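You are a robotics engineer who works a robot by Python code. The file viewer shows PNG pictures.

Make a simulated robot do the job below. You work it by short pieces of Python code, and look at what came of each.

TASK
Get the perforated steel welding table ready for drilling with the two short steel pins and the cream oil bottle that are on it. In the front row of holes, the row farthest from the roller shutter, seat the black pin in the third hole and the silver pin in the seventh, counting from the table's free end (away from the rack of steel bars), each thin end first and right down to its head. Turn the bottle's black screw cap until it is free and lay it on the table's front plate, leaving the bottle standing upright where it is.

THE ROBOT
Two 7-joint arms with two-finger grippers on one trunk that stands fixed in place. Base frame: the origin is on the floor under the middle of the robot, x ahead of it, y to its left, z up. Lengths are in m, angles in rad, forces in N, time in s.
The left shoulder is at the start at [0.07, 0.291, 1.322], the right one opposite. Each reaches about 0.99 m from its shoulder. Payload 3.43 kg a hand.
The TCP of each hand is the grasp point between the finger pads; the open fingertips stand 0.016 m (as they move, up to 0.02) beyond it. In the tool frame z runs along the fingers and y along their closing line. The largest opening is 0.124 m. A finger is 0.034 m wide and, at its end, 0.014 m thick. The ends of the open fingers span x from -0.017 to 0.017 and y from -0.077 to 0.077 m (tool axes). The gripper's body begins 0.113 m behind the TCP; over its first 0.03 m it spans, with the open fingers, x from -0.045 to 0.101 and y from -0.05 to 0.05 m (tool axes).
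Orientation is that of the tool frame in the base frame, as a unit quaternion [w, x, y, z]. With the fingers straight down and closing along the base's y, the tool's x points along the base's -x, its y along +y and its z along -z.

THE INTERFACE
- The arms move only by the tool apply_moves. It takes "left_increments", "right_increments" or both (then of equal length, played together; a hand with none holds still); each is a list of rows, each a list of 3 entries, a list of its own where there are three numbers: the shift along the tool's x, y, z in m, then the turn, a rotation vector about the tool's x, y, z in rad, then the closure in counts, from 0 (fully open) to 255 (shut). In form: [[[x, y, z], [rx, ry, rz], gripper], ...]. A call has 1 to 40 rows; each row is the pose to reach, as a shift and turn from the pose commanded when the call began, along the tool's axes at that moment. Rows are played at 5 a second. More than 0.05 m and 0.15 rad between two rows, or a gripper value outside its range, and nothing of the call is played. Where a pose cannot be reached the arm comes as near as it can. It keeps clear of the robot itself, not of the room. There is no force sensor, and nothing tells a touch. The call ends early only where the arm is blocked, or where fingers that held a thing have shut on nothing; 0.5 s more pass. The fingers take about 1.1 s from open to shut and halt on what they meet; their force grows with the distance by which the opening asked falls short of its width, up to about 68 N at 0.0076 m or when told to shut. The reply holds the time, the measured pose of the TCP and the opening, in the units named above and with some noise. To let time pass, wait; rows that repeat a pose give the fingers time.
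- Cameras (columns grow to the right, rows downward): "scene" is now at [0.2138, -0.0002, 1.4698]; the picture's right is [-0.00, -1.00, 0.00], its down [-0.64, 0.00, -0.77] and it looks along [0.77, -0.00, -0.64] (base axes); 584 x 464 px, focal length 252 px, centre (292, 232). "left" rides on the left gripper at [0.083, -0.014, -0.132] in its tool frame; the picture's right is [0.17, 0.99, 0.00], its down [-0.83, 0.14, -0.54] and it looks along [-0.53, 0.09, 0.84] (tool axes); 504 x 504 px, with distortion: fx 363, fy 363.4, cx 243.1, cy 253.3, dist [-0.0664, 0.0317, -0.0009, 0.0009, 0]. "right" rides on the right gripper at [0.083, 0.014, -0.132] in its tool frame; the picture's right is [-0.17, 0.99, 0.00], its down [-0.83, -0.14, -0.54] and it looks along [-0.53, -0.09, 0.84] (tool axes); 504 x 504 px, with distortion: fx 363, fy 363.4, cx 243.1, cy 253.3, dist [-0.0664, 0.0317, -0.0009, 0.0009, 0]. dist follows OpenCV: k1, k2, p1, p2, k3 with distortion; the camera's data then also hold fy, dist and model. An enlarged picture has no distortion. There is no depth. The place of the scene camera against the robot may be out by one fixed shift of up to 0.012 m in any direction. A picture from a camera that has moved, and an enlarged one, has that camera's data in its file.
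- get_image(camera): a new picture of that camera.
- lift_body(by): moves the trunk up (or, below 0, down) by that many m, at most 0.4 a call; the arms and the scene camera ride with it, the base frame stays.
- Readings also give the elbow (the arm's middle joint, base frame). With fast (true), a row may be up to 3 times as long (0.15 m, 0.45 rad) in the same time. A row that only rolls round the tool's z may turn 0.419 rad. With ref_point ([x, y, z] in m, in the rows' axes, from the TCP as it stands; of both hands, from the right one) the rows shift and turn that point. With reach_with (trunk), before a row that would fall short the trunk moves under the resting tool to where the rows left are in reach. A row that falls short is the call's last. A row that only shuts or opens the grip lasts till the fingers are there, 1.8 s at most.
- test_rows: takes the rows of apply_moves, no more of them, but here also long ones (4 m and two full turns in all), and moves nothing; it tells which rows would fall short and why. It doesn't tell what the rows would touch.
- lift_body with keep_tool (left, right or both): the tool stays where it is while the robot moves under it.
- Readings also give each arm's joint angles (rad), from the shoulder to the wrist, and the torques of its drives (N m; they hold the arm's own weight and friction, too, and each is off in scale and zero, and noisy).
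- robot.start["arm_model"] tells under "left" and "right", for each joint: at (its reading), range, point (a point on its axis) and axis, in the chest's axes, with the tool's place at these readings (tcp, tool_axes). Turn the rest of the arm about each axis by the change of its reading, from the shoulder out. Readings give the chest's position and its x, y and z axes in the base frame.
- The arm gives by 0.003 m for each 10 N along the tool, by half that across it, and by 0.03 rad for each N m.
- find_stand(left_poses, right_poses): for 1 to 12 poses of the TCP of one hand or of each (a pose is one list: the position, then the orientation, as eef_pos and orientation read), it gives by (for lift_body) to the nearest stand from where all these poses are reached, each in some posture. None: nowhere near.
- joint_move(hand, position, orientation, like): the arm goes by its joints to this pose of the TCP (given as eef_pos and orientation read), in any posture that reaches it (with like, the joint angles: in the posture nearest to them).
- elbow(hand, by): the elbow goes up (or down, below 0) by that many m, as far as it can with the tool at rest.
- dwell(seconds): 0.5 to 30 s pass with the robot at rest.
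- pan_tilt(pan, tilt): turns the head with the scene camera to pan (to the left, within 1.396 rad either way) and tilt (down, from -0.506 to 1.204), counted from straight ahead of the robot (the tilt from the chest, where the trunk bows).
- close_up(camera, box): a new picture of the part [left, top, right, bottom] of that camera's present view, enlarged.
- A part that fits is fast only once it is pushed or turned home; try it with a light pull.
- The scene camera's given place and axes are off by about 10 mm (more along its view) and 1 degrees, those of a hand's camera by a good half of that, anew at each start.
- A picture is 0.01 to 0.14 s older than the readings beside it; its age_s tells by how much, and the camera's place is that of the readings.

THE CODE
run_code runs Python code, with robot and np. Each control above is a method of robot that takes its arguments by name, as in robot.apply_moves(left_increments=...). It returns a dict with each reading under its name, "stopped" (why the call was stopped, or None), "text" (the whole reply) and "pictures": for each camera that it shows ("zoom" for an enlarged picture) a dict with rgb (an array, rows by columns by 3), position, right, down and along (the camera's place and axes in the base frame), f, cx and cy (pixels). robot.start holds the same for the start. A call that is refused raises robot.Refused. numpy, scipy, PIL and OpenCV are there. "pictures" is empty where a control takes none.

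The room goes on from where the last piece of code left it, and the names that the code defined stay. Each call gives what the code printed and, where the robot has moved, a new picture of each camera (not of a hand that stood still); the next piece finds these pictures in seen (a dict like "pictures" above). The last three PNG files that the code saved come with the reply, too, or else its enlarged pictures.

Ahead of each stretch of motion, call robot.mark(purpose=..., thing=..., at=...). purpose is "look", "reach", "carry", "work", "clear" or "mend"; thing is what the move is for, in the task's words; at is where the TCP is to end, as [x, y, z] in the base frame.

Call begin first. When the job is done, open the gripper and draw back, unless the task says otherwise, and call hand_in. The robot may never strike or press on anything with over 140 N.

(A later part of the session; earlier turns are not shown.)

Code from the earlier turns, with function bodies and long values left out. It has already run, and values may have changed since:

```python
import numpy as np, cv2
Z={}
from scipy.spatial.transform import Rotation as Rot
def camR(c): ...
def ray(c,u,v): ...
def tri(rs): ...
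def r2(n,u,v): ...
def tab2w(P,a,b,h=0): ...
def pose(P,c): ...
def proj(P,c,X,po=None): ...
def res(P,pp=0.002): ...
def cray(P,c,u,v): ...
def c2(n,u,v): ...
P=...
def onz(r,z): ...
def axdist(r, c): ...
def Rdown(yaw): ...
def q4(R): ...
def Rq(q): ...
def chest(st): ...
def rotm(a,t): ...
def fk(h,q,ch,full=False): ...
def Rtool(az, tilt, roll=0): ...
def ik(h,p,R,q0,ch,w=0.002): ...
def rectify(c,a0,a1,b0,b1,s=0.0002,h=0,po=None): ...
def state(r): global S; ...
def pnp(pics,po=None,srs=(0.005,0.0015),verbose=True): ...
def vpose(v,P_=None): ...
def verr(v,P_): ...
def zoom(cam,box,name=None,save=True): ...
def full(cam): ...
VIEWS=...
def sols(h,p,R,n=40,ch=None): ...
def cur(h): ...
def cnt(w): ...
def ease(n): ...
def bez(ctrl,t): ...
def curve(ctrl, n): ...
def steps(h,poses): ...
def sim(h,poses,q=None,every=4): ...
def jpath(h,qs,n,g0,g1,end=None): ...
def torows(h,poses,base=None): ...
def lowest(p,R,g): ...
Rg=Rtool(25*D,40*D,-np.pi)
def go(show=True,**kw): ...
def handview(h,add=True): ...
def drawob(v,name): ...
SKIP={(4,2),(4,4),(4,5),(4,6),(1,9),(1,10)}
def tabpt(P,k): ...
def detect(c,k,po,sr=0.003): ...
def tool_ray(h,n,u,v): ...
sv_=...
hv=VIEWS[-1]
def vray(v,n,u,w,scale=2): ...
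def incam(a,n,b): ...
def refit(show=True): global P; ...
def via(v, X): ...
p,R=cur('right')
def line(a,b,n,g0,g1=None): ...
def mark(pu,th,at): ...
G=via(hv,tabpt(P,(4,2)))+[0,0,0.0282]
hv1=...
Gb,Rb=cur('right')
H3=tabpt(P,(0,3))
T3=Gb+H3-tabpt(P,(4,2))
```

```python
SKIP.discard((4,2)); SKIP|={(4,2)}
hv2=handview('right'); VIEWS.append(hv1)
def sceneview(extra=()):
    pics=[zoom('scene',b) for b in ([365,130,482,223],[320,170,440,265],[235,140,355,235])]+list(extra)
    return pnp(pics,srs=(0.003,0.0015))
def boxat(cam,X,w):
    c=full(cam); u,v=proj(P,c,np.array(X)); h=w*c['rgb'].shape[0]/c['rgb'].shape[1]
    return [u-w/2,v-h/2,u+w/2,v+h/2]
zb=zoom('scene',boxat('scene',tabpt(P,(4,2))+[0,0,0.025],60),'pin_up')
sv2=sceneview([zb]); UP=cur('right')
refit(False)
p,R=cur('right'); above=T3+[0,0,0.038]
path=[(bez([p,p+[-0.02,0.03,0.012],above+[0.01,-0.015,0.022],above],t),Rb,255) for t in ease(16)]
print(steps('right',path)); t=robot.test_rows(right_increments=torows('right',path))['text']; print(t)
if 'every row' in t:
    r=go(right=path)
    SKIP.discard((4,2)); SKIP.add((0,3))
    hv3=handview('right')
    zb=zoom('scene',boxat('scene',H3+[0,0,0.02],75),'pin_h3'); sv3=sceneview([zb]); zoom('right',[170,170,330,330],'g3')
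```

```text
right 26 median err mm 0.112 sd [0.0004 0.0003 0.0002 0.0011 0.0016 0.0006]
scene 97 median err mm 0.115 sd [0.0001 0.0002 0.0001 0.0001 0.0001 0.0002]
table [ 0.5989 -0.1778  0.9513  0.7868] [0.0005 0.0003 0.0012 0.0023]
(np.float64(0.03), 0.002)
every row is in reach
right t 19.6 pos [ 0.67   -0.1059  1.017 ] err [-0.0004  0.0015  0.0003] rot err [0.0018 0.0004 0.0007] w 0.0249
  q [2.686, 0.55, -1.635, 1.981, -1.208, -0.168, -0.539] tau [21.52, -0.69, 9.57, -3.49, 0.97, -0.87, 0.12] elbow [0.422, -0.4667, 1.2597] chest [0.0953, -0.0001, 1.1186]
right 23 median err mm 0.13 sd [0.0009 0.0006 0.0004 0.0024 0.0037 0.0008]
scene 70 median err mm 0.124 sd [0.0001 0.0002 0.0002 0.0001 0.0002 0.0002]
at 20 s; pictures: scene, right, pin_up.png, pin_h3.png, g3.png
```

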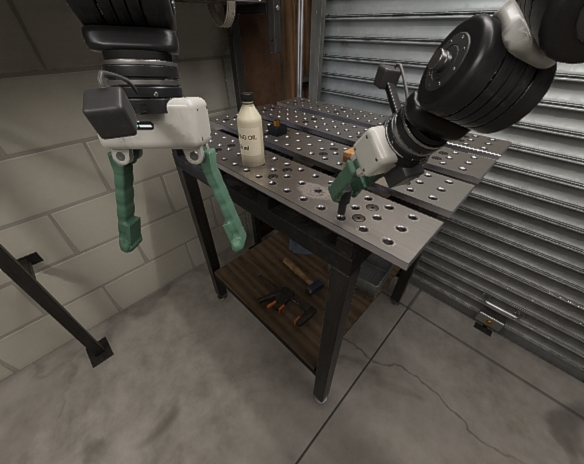

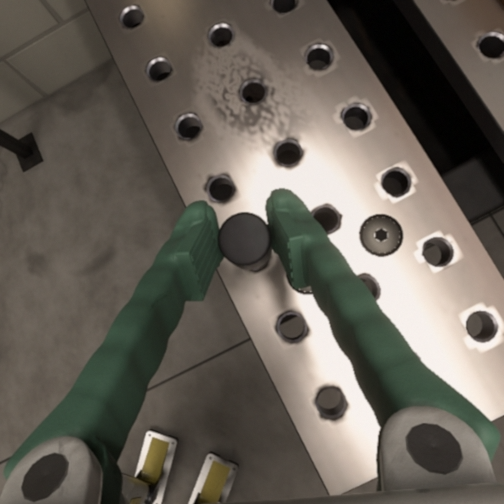

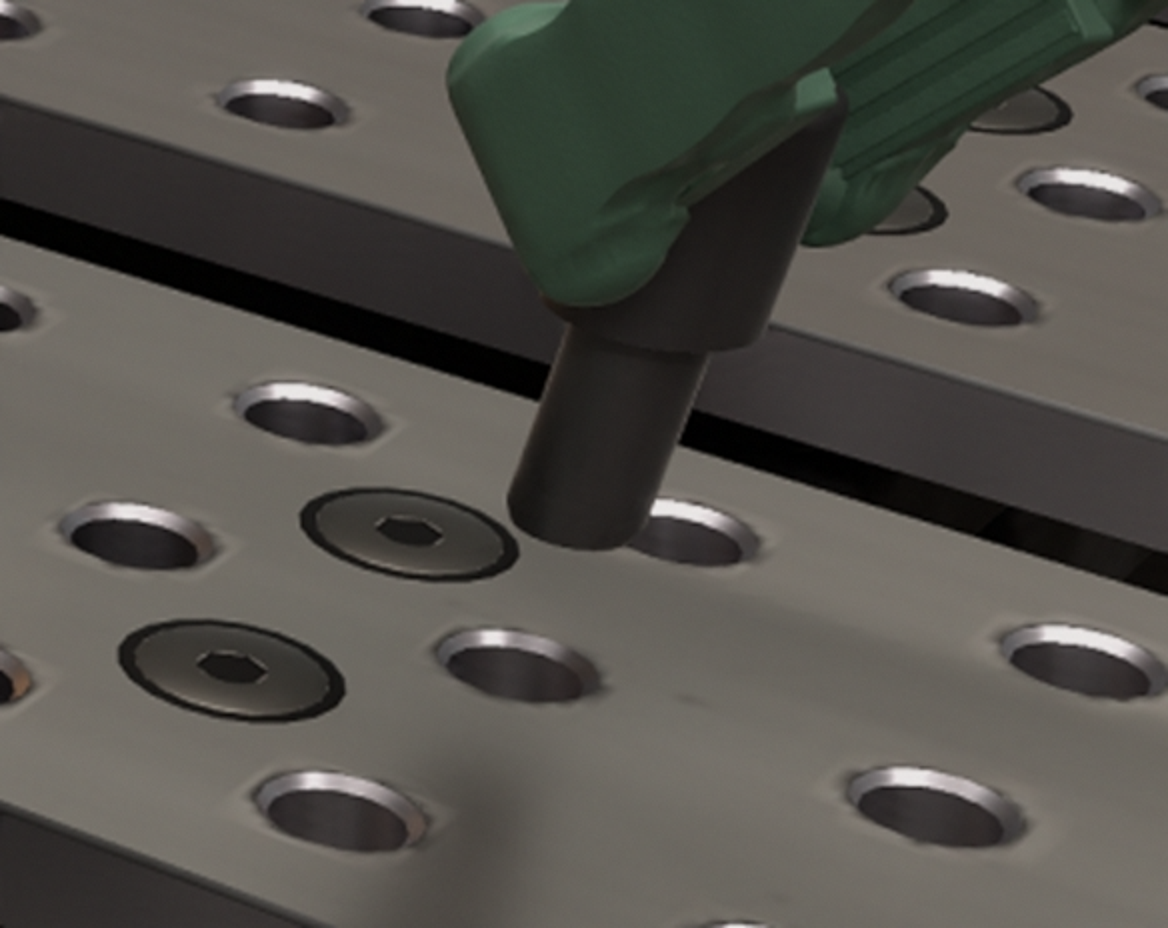

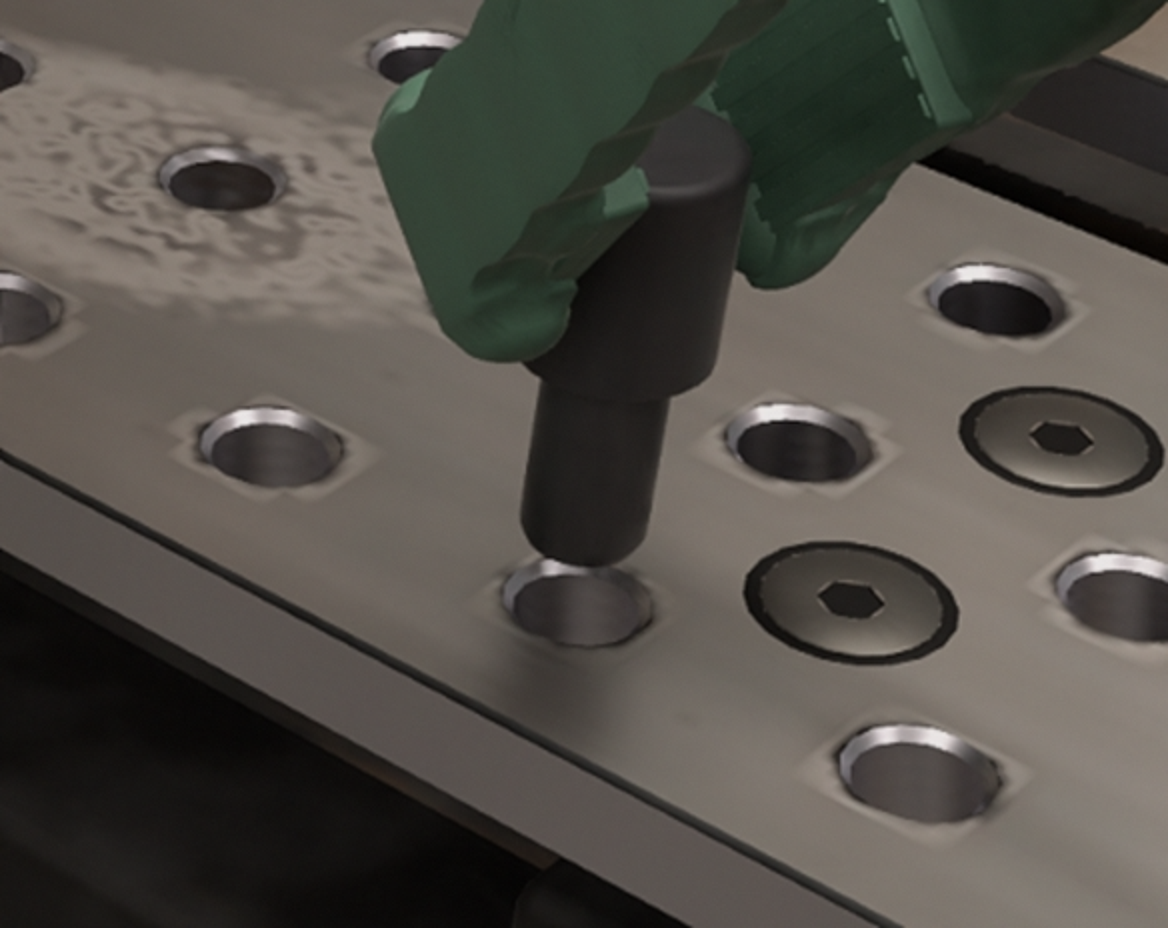

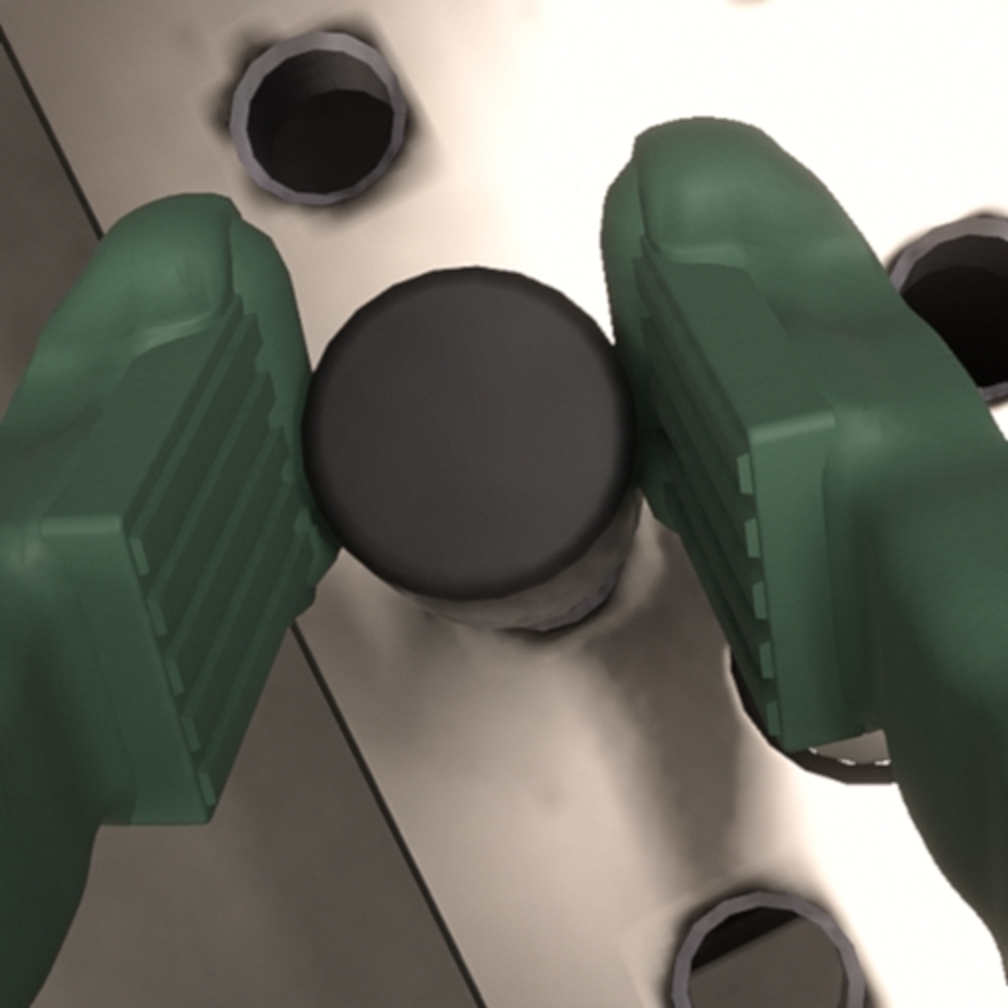

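```python
def carry_pt(v_from,v_to,X):
    o,R=vpose(v_from); o2,R2=vpose(v_to); return o2+R2@R.T@(X-o)
B0=tabpt(P,(4,2)); H3=tabpt(P,(0,3))
for nm,v_,H in (('up',hv2,B0),('h3',hv3,H3)):
    print(nm,'head base',carry_pt(hv1,v_,B0)-H,'tip',carry_pt(hv1,v_,B0-[0,0,.028])-H, 'verr',verr(v_,P))
print('up',[axdist(vray(sv2,'pin_up',*uv),B0) for uv in [(509,490),(650,512),(568,330),(705,360)]])
print('h3',[axdist(vray(sv3,'pin_h3',*uv),H3) for uv in [(521,510),(648,525),(540,388),(668,405)]])
print('tip edge',onz(vray(sv3,'pin_h3',582,567),H3[2]+0.0105)-H3)
print(cur('right')[0]-(Gb+H3-B0))
```

```text
up head base [ 0.0007 -0.0008  0.046 ] tip [ 0.0009 -0.0007  0.018 ] verr [ 0.0002 -0.0001  0.0002 -0.0013  0.002   0.0002]
h3 head base [0.0005 0.0005 0.0382] tip [0.0006 0.0005 0.0102] verr [ 0.001   0.0001  0.0015 -0.0013  0.0052  0.003 ]
up [(0.0077, 0.9734), (-0.008, 0.9743), (0.0074, 0.9942), (-0.0079, 0.9939)]
h3 [(0.0086, 0.9643), (-0.0071, 0.9645), (0.0084, 0.9825), (-0.0071, 0.9823)]
tip edge [-0.0069  0.0019  0.0105]
[-0.0003  0.0016  0.0383]
at 20 s; pictures: none, as the robot has not moved
```

```python
p,R=cur('right'); seat=p+[-0.0003,-0.0007,-0.0382]
mark('carry','black pin',seat)
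a=seat+[0,0,0.020]
r=go(right=line((p,R),(a,R),6,255))
def shift(n1,n2,box=(165,140,305,290)):
    A=cv2.cvtColor(Z[n1]['rgb'],cv2.COLOR_RGB2GRAY); B=cv2.cvtColor(Z[n2]['rgb'],cv2.COLOR_RGB2GRAY)
    t=A[box[1]:box[3],box[0]:box[2]]; m=cv2.matchTemplate(B,t,cv2.TM_CCOEFF_NORMED); _,mx,_,l=cv2.minMaxLoc(m); return l[0]-box[0],l[1]-box[1],round(mx,2)
zoom('right',[170,170,330,330],'g4'); sh=shift('g3','g4'); print(sh)
if abs(cur('right')[0][2]-a[2])<0.001 and max(abs(sh[0]),abs(sh[1]))<5:
    mark('work','black pin',seat)
    p,R=cur('right'); r=go(right=line((p,R),(np.r_[p[:2],seat[2]-0.002],R),6,255))
    zoom('right',[170,170,330,330],'g5'); print(shift('g3','g5'))
zoom('scene',boxat('scene',H3+[0,0,0.02],75),'b')
```

```text
right t 21.0 pos [ 0.6682 -0.1071  0.9999] err [-0.0015 -0.0005  0.0011] rot err [-0.0012 -0.0003 -0.0025] w 0.0249
  q [2.656, 0.55, -1.648, 1.993, -1.196, -0.202, -0.541] tau [20.19, -2.09, 9.48, -2.75, 1.72, -0.74, 0.18] elbow [0.4237, -0.4645, 1.2477] chest [0.0952, -0.0003, 1.1186]
(0, 0, 0.98)
at 21 s; pictures: scene, right, g4.png, b.png
```

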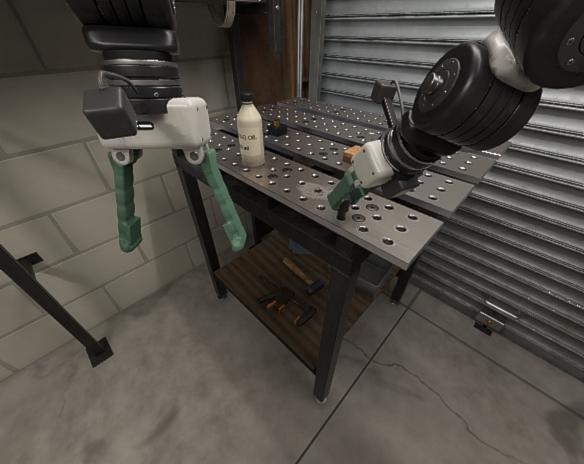

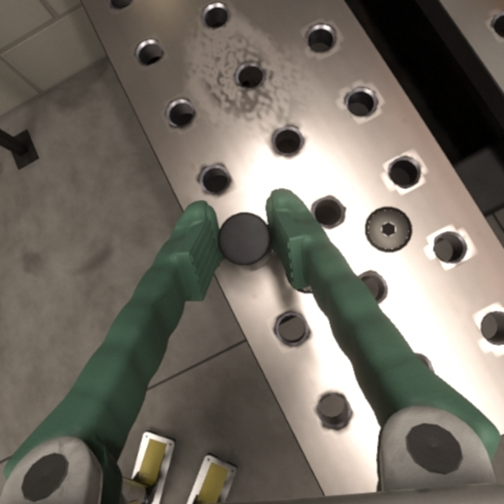

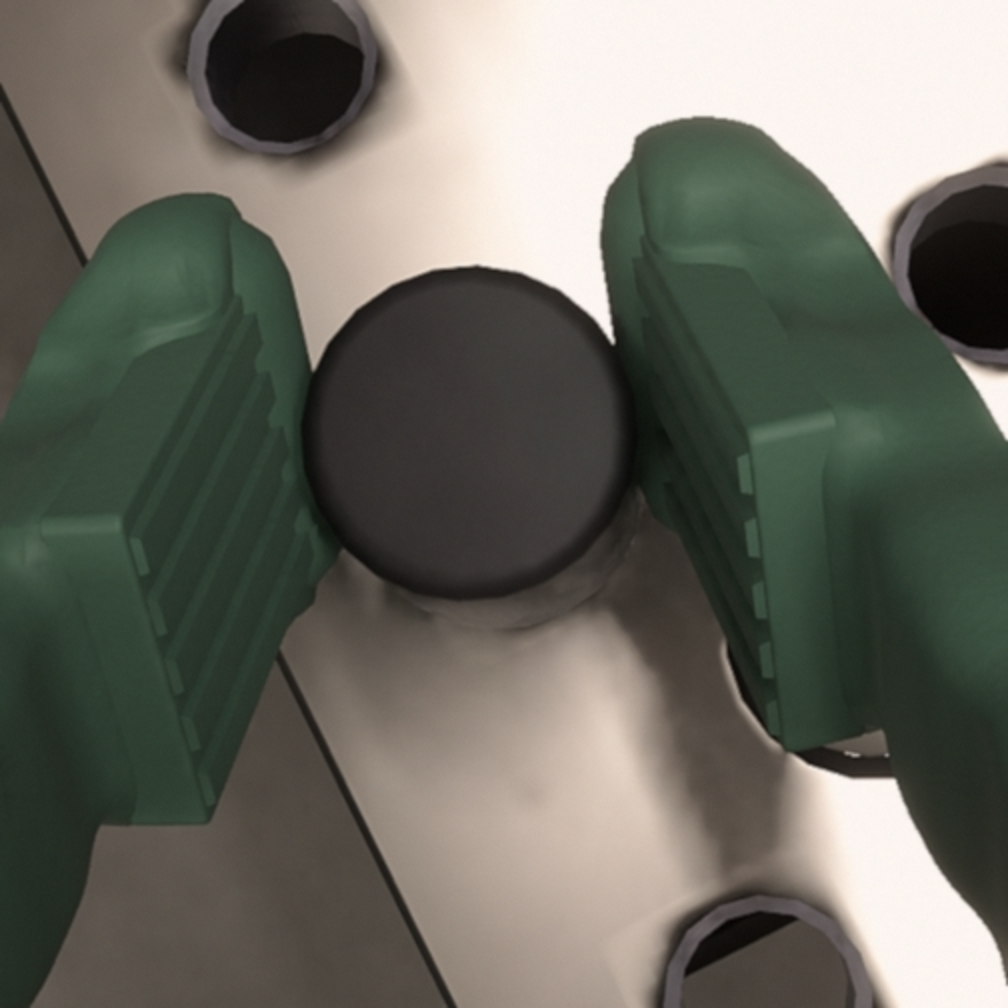

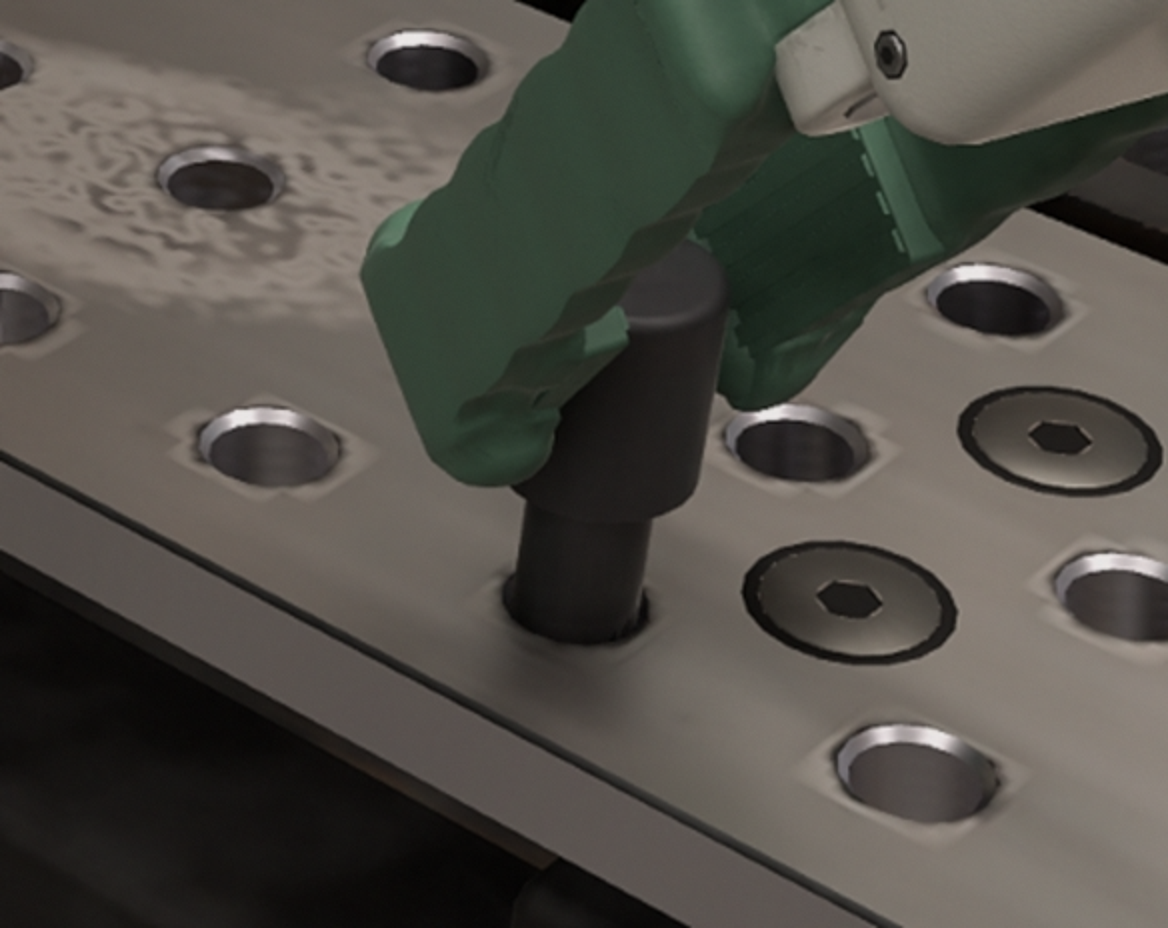

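```python
mark('work','black pin',seat)
p,R=cur('right'); r=go(right=line((p,R),(np.r_[p[:2],seat[2]-0.002],R),6,255))
zoom('right',[170,170,330,330],'g5',False); print(shift('g3','g5'))
zoom('scene',boxat('scene',H3+[0,0,0.02],75),'b')
hv4=handview('right',add=False); print(carry_pt(hv1,hv4,B0)-H3)
```

```text
right t 22.5 pos [ 0.6698 -0.1073  0.9795] err [ 0.0016 -0.0002  0.0027] rot err [-0.0045 -0.0036  0.0026] w 0.0249
  q [2.618, 0.55, -1.662, 2.005, -1.18, -0.255, -0.543] tau [18.69, -3.14, 8.53, -1.66, 2.12, -0.07, 0.26] elbow [0.4324, -0.4656, 1.2351] chest [0.095, -0.0004, 1.1187]
(0, -1, 0.97)
right 17 median err mm 0.154 sd [0.0007 0.0007 0.0005 0.003  0.0039 0.0013]
[0.0001 0.0002 0.0007]
at 22 s; pictures: scene, right, b.png
```

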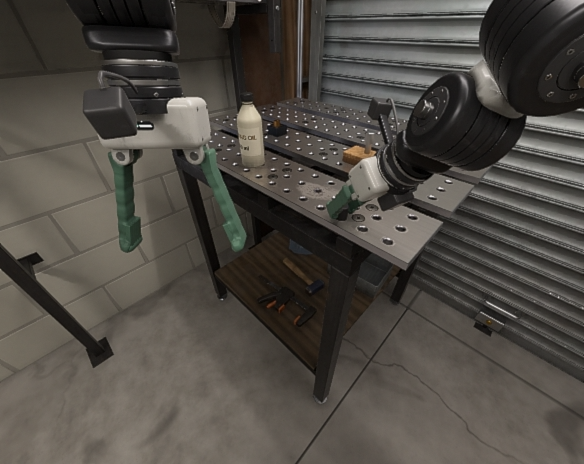

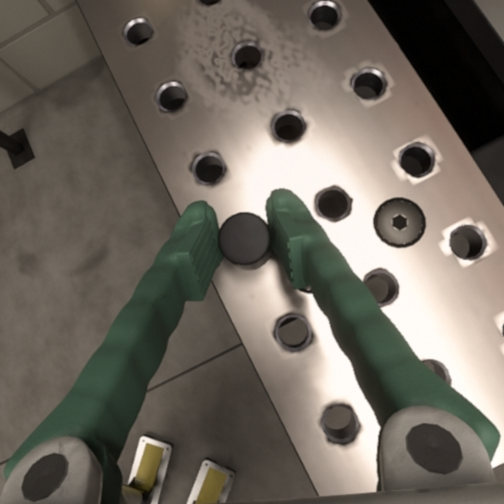

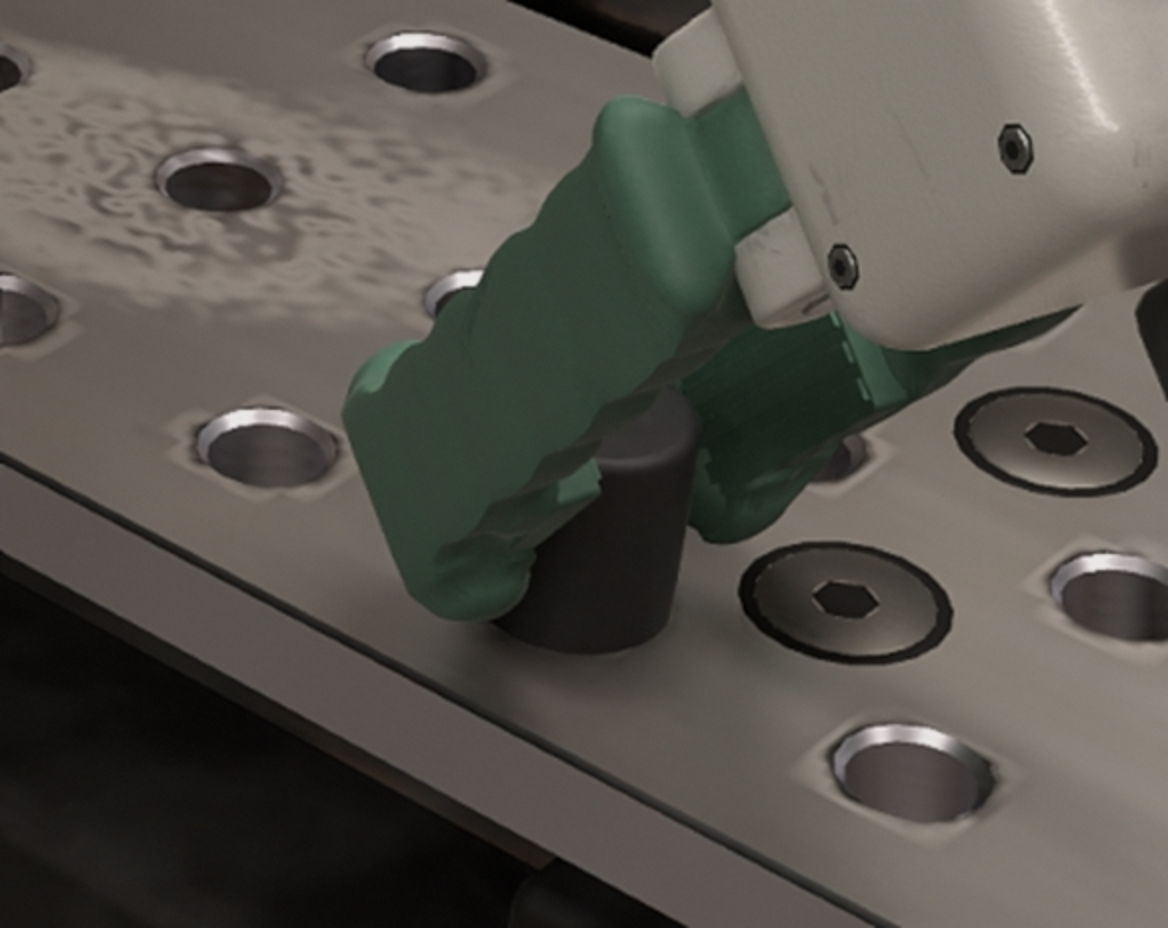

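```python
refit(False)
SV=tri([vray(VIEWS[0],'s_sil',482,254),vray(VIEWS[1],'r_sil',466,866),vray(VIEWS[3],'s2c',439,17)])[0]; print(SV)
p,R=cur('right'); up=p+[0,0,0.0025]; g=cnt(0.05)
pre=SV-0.035*Rg.apply([0,0,1])+[0,0,0.012+0.0025]
path=[(bez([up,up+[0,0,0.085],pre+[-0.06,0.0,0.02],pre],t),Rot.from_rotvec((Rg*R.inv()).as_rotvec()*t)*R,g) for t in ease(18)]
print(steps('right',path),[(x[0]-p).round(3) for x in path[:7]])
t=robot.test_rows(right_increments=torows('right',path+[(SV,Rg,g),(SV+[0,0,0.02],Rg,g),(tabpt(P,(0,7))+[0,0,0.07],Rg,g),(tabpt(P,(0,7))+[0,0,0.026],Rg,g)]))['text']; print(t)
if 'every row' in t:
    mark('clear','black pin',up)
    r=state(robot.apply_moves(right_increments=torows('right',[(up,R,g),(up,R,g)]))); print(r['right_eef_pos'],r['right_gripper_width'],r['stopped'])
    if r['right_gripper_width']>0.04:
        p,R=cur('right'); pre[2]-=0.0025
        path=[(bez([p,p+[0,0,0.085],pre+[-0.06,0.0,0.02],pre],t),Rot.from_rotvec((Rg*R.inv()).as_rotvec()*t)*R,g) for t in ease(18)]
        mark('reach','silver pin',SV)
        r=go(right=path)
        hv5=handview('right'); zoom('right',[170,130,330,290],'g6'); zb=zoom('scene',boxat('scene',SV-[0,0,0.01],90),'sil'); sv5=sceneview([zb])
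        zoom('scene',boxat('scene',H3+[0,0,0.02],75),'b')
```

```text
table [ 0.599  -0.1778  0.9511  0.7867] [0.0004 0.0003 0.0011 0.0017]
[ 0.9182 -0.2126  1.0361]
(np.float64(0.028), 0.0) [array([ 0.   , -0.   ,  0.007]), array([ 0.001, -0.001,  0.015]), array([ 0.004, -0.003,  0.025]), array([ 0.01 , -0.006,  0.036]), array([ 0.019, -0.012,  0.048]), array([ 0.031, -0.021,  0.06 ]), array([ 0.048, -0.031,  0.071])]
every row is in reach
[0.6713, -0.1061, 0.9775] 0.0496 None
right t 27.1 pos [ 0.8972 -0.2234  1.076 ] err [-0.0006 -0.0013  0.0011] rot err [-0.0002  0.0021 -0.0008] w 0.0496
  q [2.651, 0.37, -1.777, 0.892, -1.07, 0.246, -1.347] tau [27.06, -0.68, 6.85, -2.19, 1.71, -0.21, 0.16] elbow [0.4546, -0.4013, 1.25] chest [0.0959, -0.0002, 1.1185]
right 44 median err mm 0.1 sd [0.0003 0.0002 0.0001 0.0007 0.0008 0.0003]
scene 118 median err mm 0.108 sd [0.0001 0.0001 0.0001 0.0001 0.0001 0.0002]
at 27 s; pictures: scene, right, g6.png, sil.png, b.png
```

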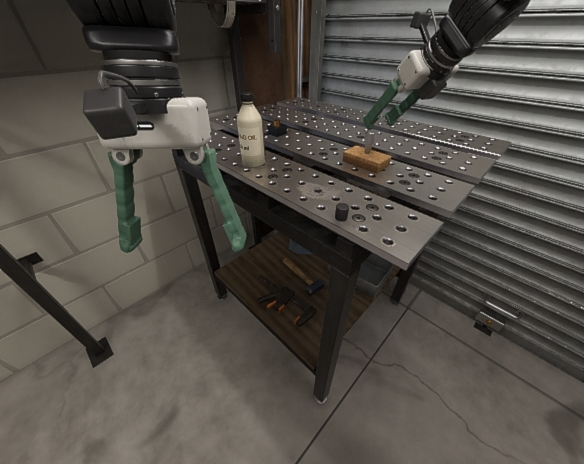

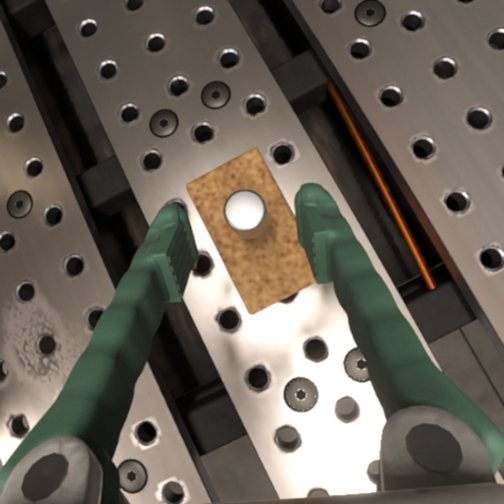

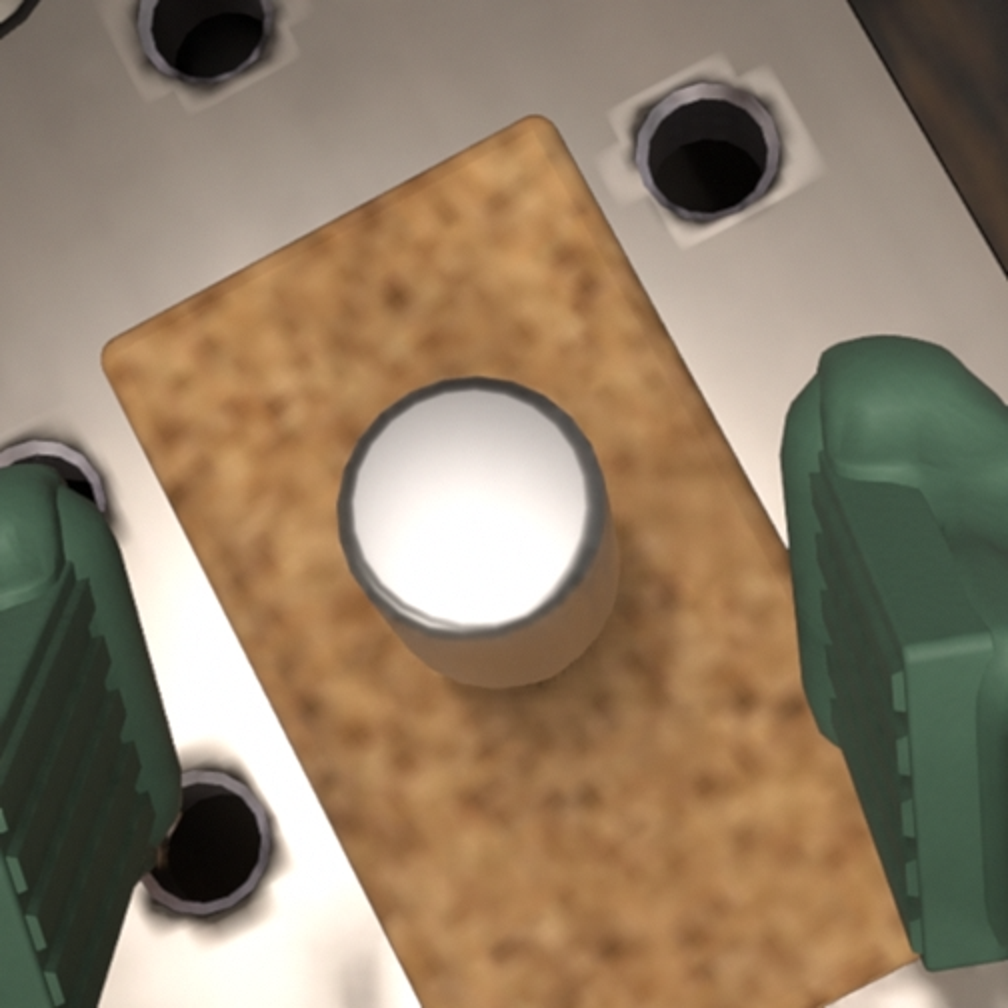

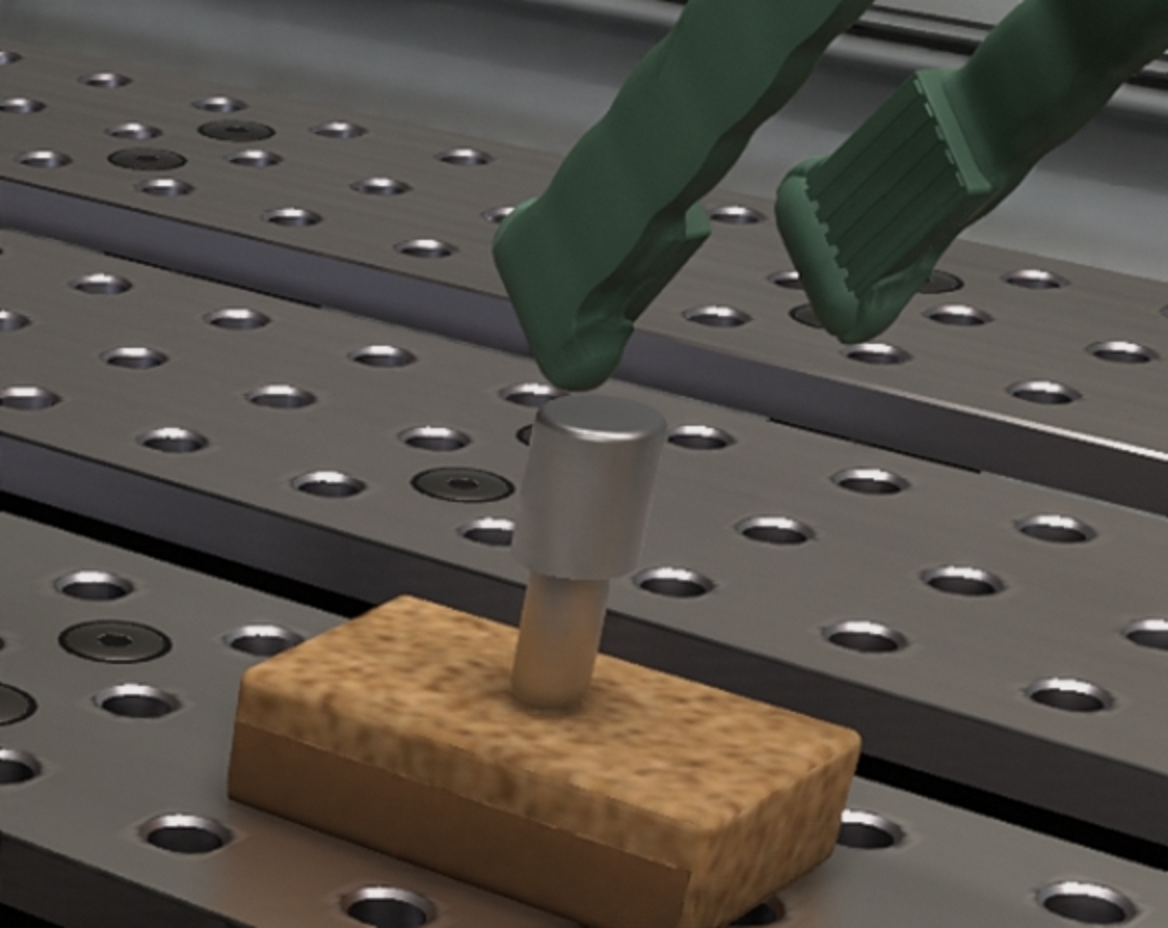

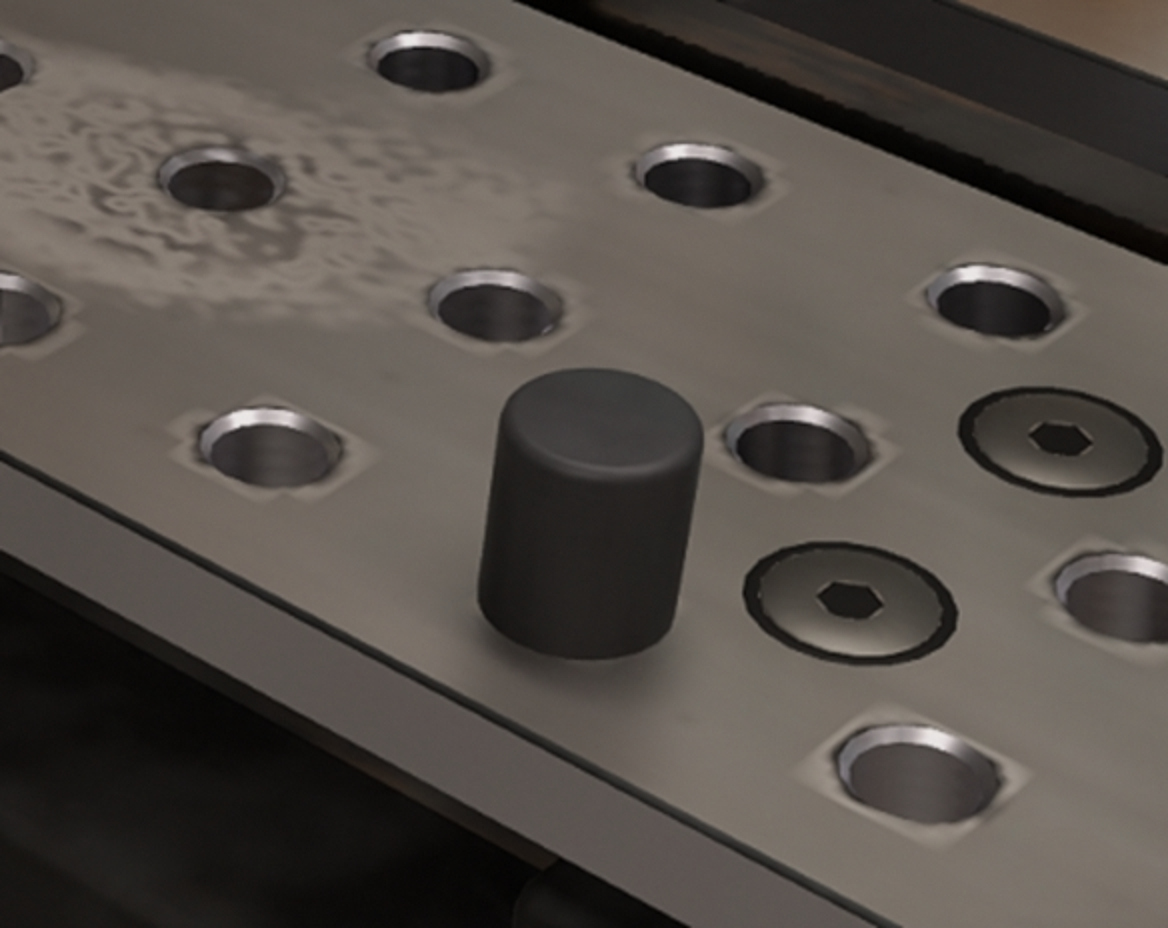

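```python
H3=tabpt(P,(0,3))
print('black top',axdist(vray(sv5,'b',601,421),H3),'table',H3[2],'near edge',np.linalg.norm(onz(vray(sv5,'b',578,659),H3[2])-H3))
SV,e=tri([vray(sv5,'sil',602,416),vray(hv5,'g6',471,507)]); print(SV,e,via(hv5,SV))
o,d=vray(sv5,'sil',575,579); u=d[:2]/np.linalg.norm(d[:2])
print('head bottom',axdist((o,d),SV-0.0125*np.r_[u,0]),'shaft bottom',axdist(vray(sv5,'sil',548,710),SV-0.0068*np.r_[u,0]))
print([axdist(vray(sv5,'sil',*uv),SV) for uv in [(511,688),(591,692),(529,580),(609,585),(513,555),(640,560),(537,420),(665,425)]])
```

```text
black top (0.0004, 0.9786) table 0.9510951638203506 near edge 0.01195056303847188
[ 0.9177 -0.2127  1.0364] [np.float64(4.652078070201943e-05), np.float64(4.652078070203587e-05)] [ 0.9173 -0.2123  1.0356]
head bottom (-0.0009, 1.0091) shaft bottom (-0.0006, 0.9803)
[(0.0074, 0.9814), (-0.0083, 0.9824), (0.0079, 1.0036), (-0.0076, 1.0042), (0.0118, 1.0082), (-0.0125, 1.0098), (0.0119, 1.0346), (-0.012, 1.0358)]
at 27 s; pictures: none, as the robot has not moved
```

```python
Gs=via(hv5,SV)+[0,0,0.0006]
mark('reach','silver pin',Gs)
r=go(right=line(cur('right'),(Gs+[-0.0004,-0.0006,0],Rg),6,cnt(0.05),cnt(0.042)))
e=Rg.inv().apply(cur('right')[0]-Gs); print(e)
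if np.linalg.norm(e)<0.002 and abs(e[1])<0.0012:
    p,R=cur('right')
    r=go(right=[(p,R,cnt(0.031)),(p,R,255)])
    hv6=handview('right',add=False); print(verr(hv6,P))
zoom('right',[170,170,330,330],'g7'); zb=zoom('scene',boxat('scene',SV-[0,0,0.02],80),'sil2')
```

```text
right t 28.8 pos [ 0.9169 -0.2146  1.0352] err [-0.     -0.0017 -0.001 ] rot err [0.0009 0.0024 0.0017] w 0.0419
  q [2.581, 0.321, -1.796, 0.813, -1.011, 0.246, -1.372] tau [28.61, -0.75, 6.63, -2.36, 1.61, -0.21, 0.16] elbow [0.4677, -0.3811, 1.2305] chest [0.096, -0.0003, 1.1185]
[-0.0017  0.0019 -0.0001]
at 29 s; pictures: scene, right, g7.png, sil2.png
```

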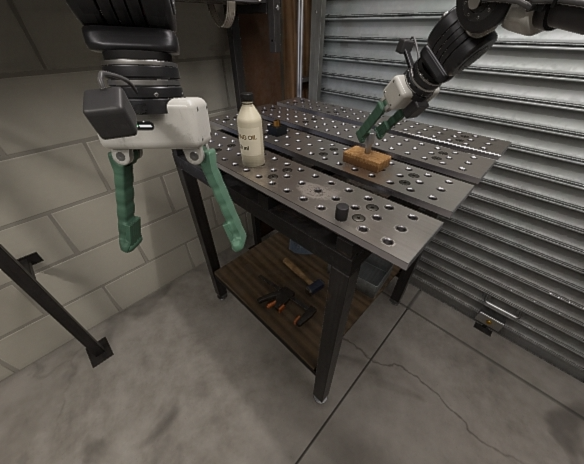

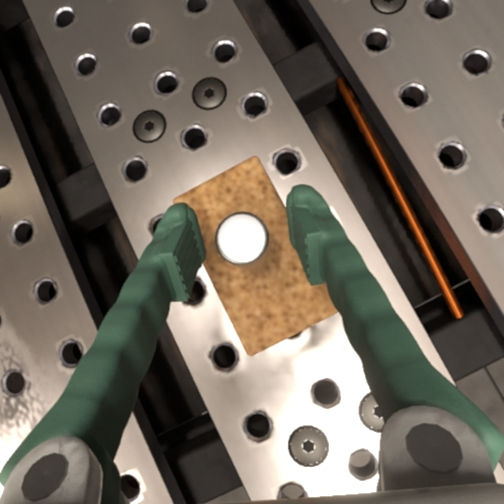

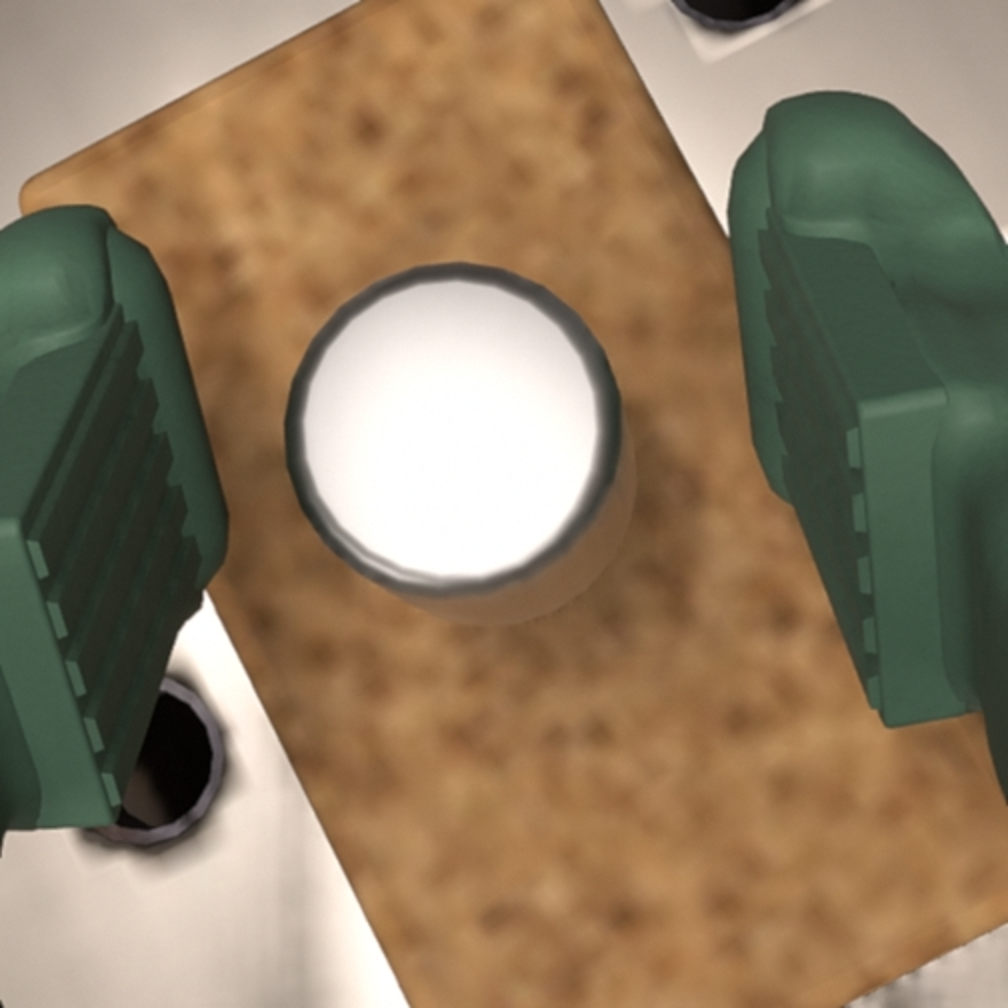

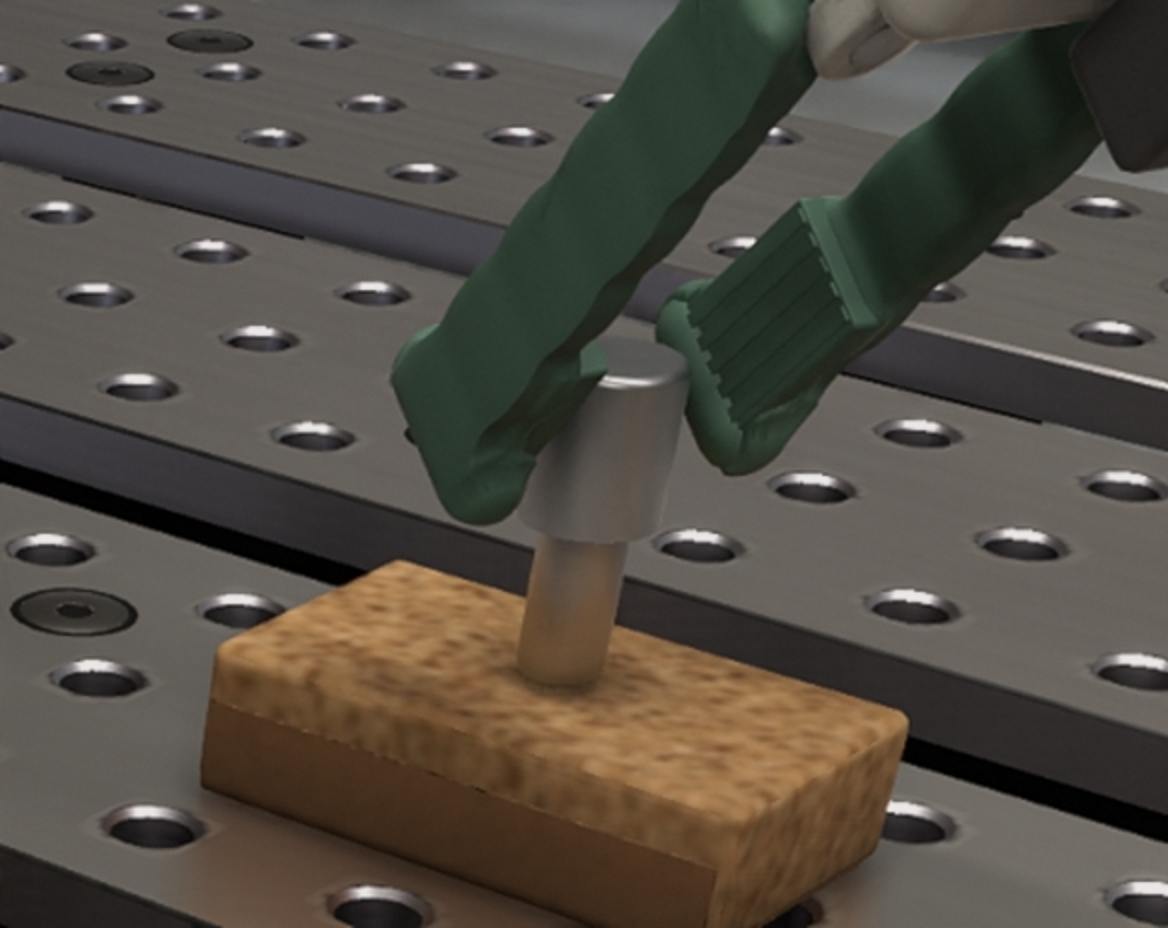

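```python
p,R=cur('right'); p2=p+R.apply([0,-0.0010,0])+[0,0,0.0006]
r=go(right=[(p2,R,cnt(0.036)),(p2,R,cnt(0.030)),(p2,R,255)])
hv6=handview('right',add=False); print(verr(hv6,P))
zoom('right',[170,170,330,330],'g7'); zb=zoom('scene',boxat('scene',SV-[0,0,0.02],80),'sil2'); sv6=sceneview([zb])
```

```text
right t 30.0 pos [ 0.9159 -0.2119  1.0365] err [-0.0006  0.0018  0.0007] rot err [ 0.0007  0.0001 -0.0018] w 0.0247
  q [2.583, 0.325, -1.792, 0.824, -1.011, 0.241, -1.367] tau [27.79, 0.17, 6.42, -2.38, 1.56, -0.2, 0.1] elbow [0.4623, -0.3849, 1.232] chest [0.0959, -0.0003, 1.1185]
right 30 median err mm 0.125 sd [0.0003 0.0002 0.0001 0.0008 0.001  0.0004]
[ 0.0015 -0.0007  0.0003 -0.0017  0.0043  0.0007]
scene 111 median err mm 0.098 sd [0.0001 0.0001 0.0001 0.0001 0.0001 0.0002]
at 30 s; pictures: scene, right, g7.png, sil2.png
```

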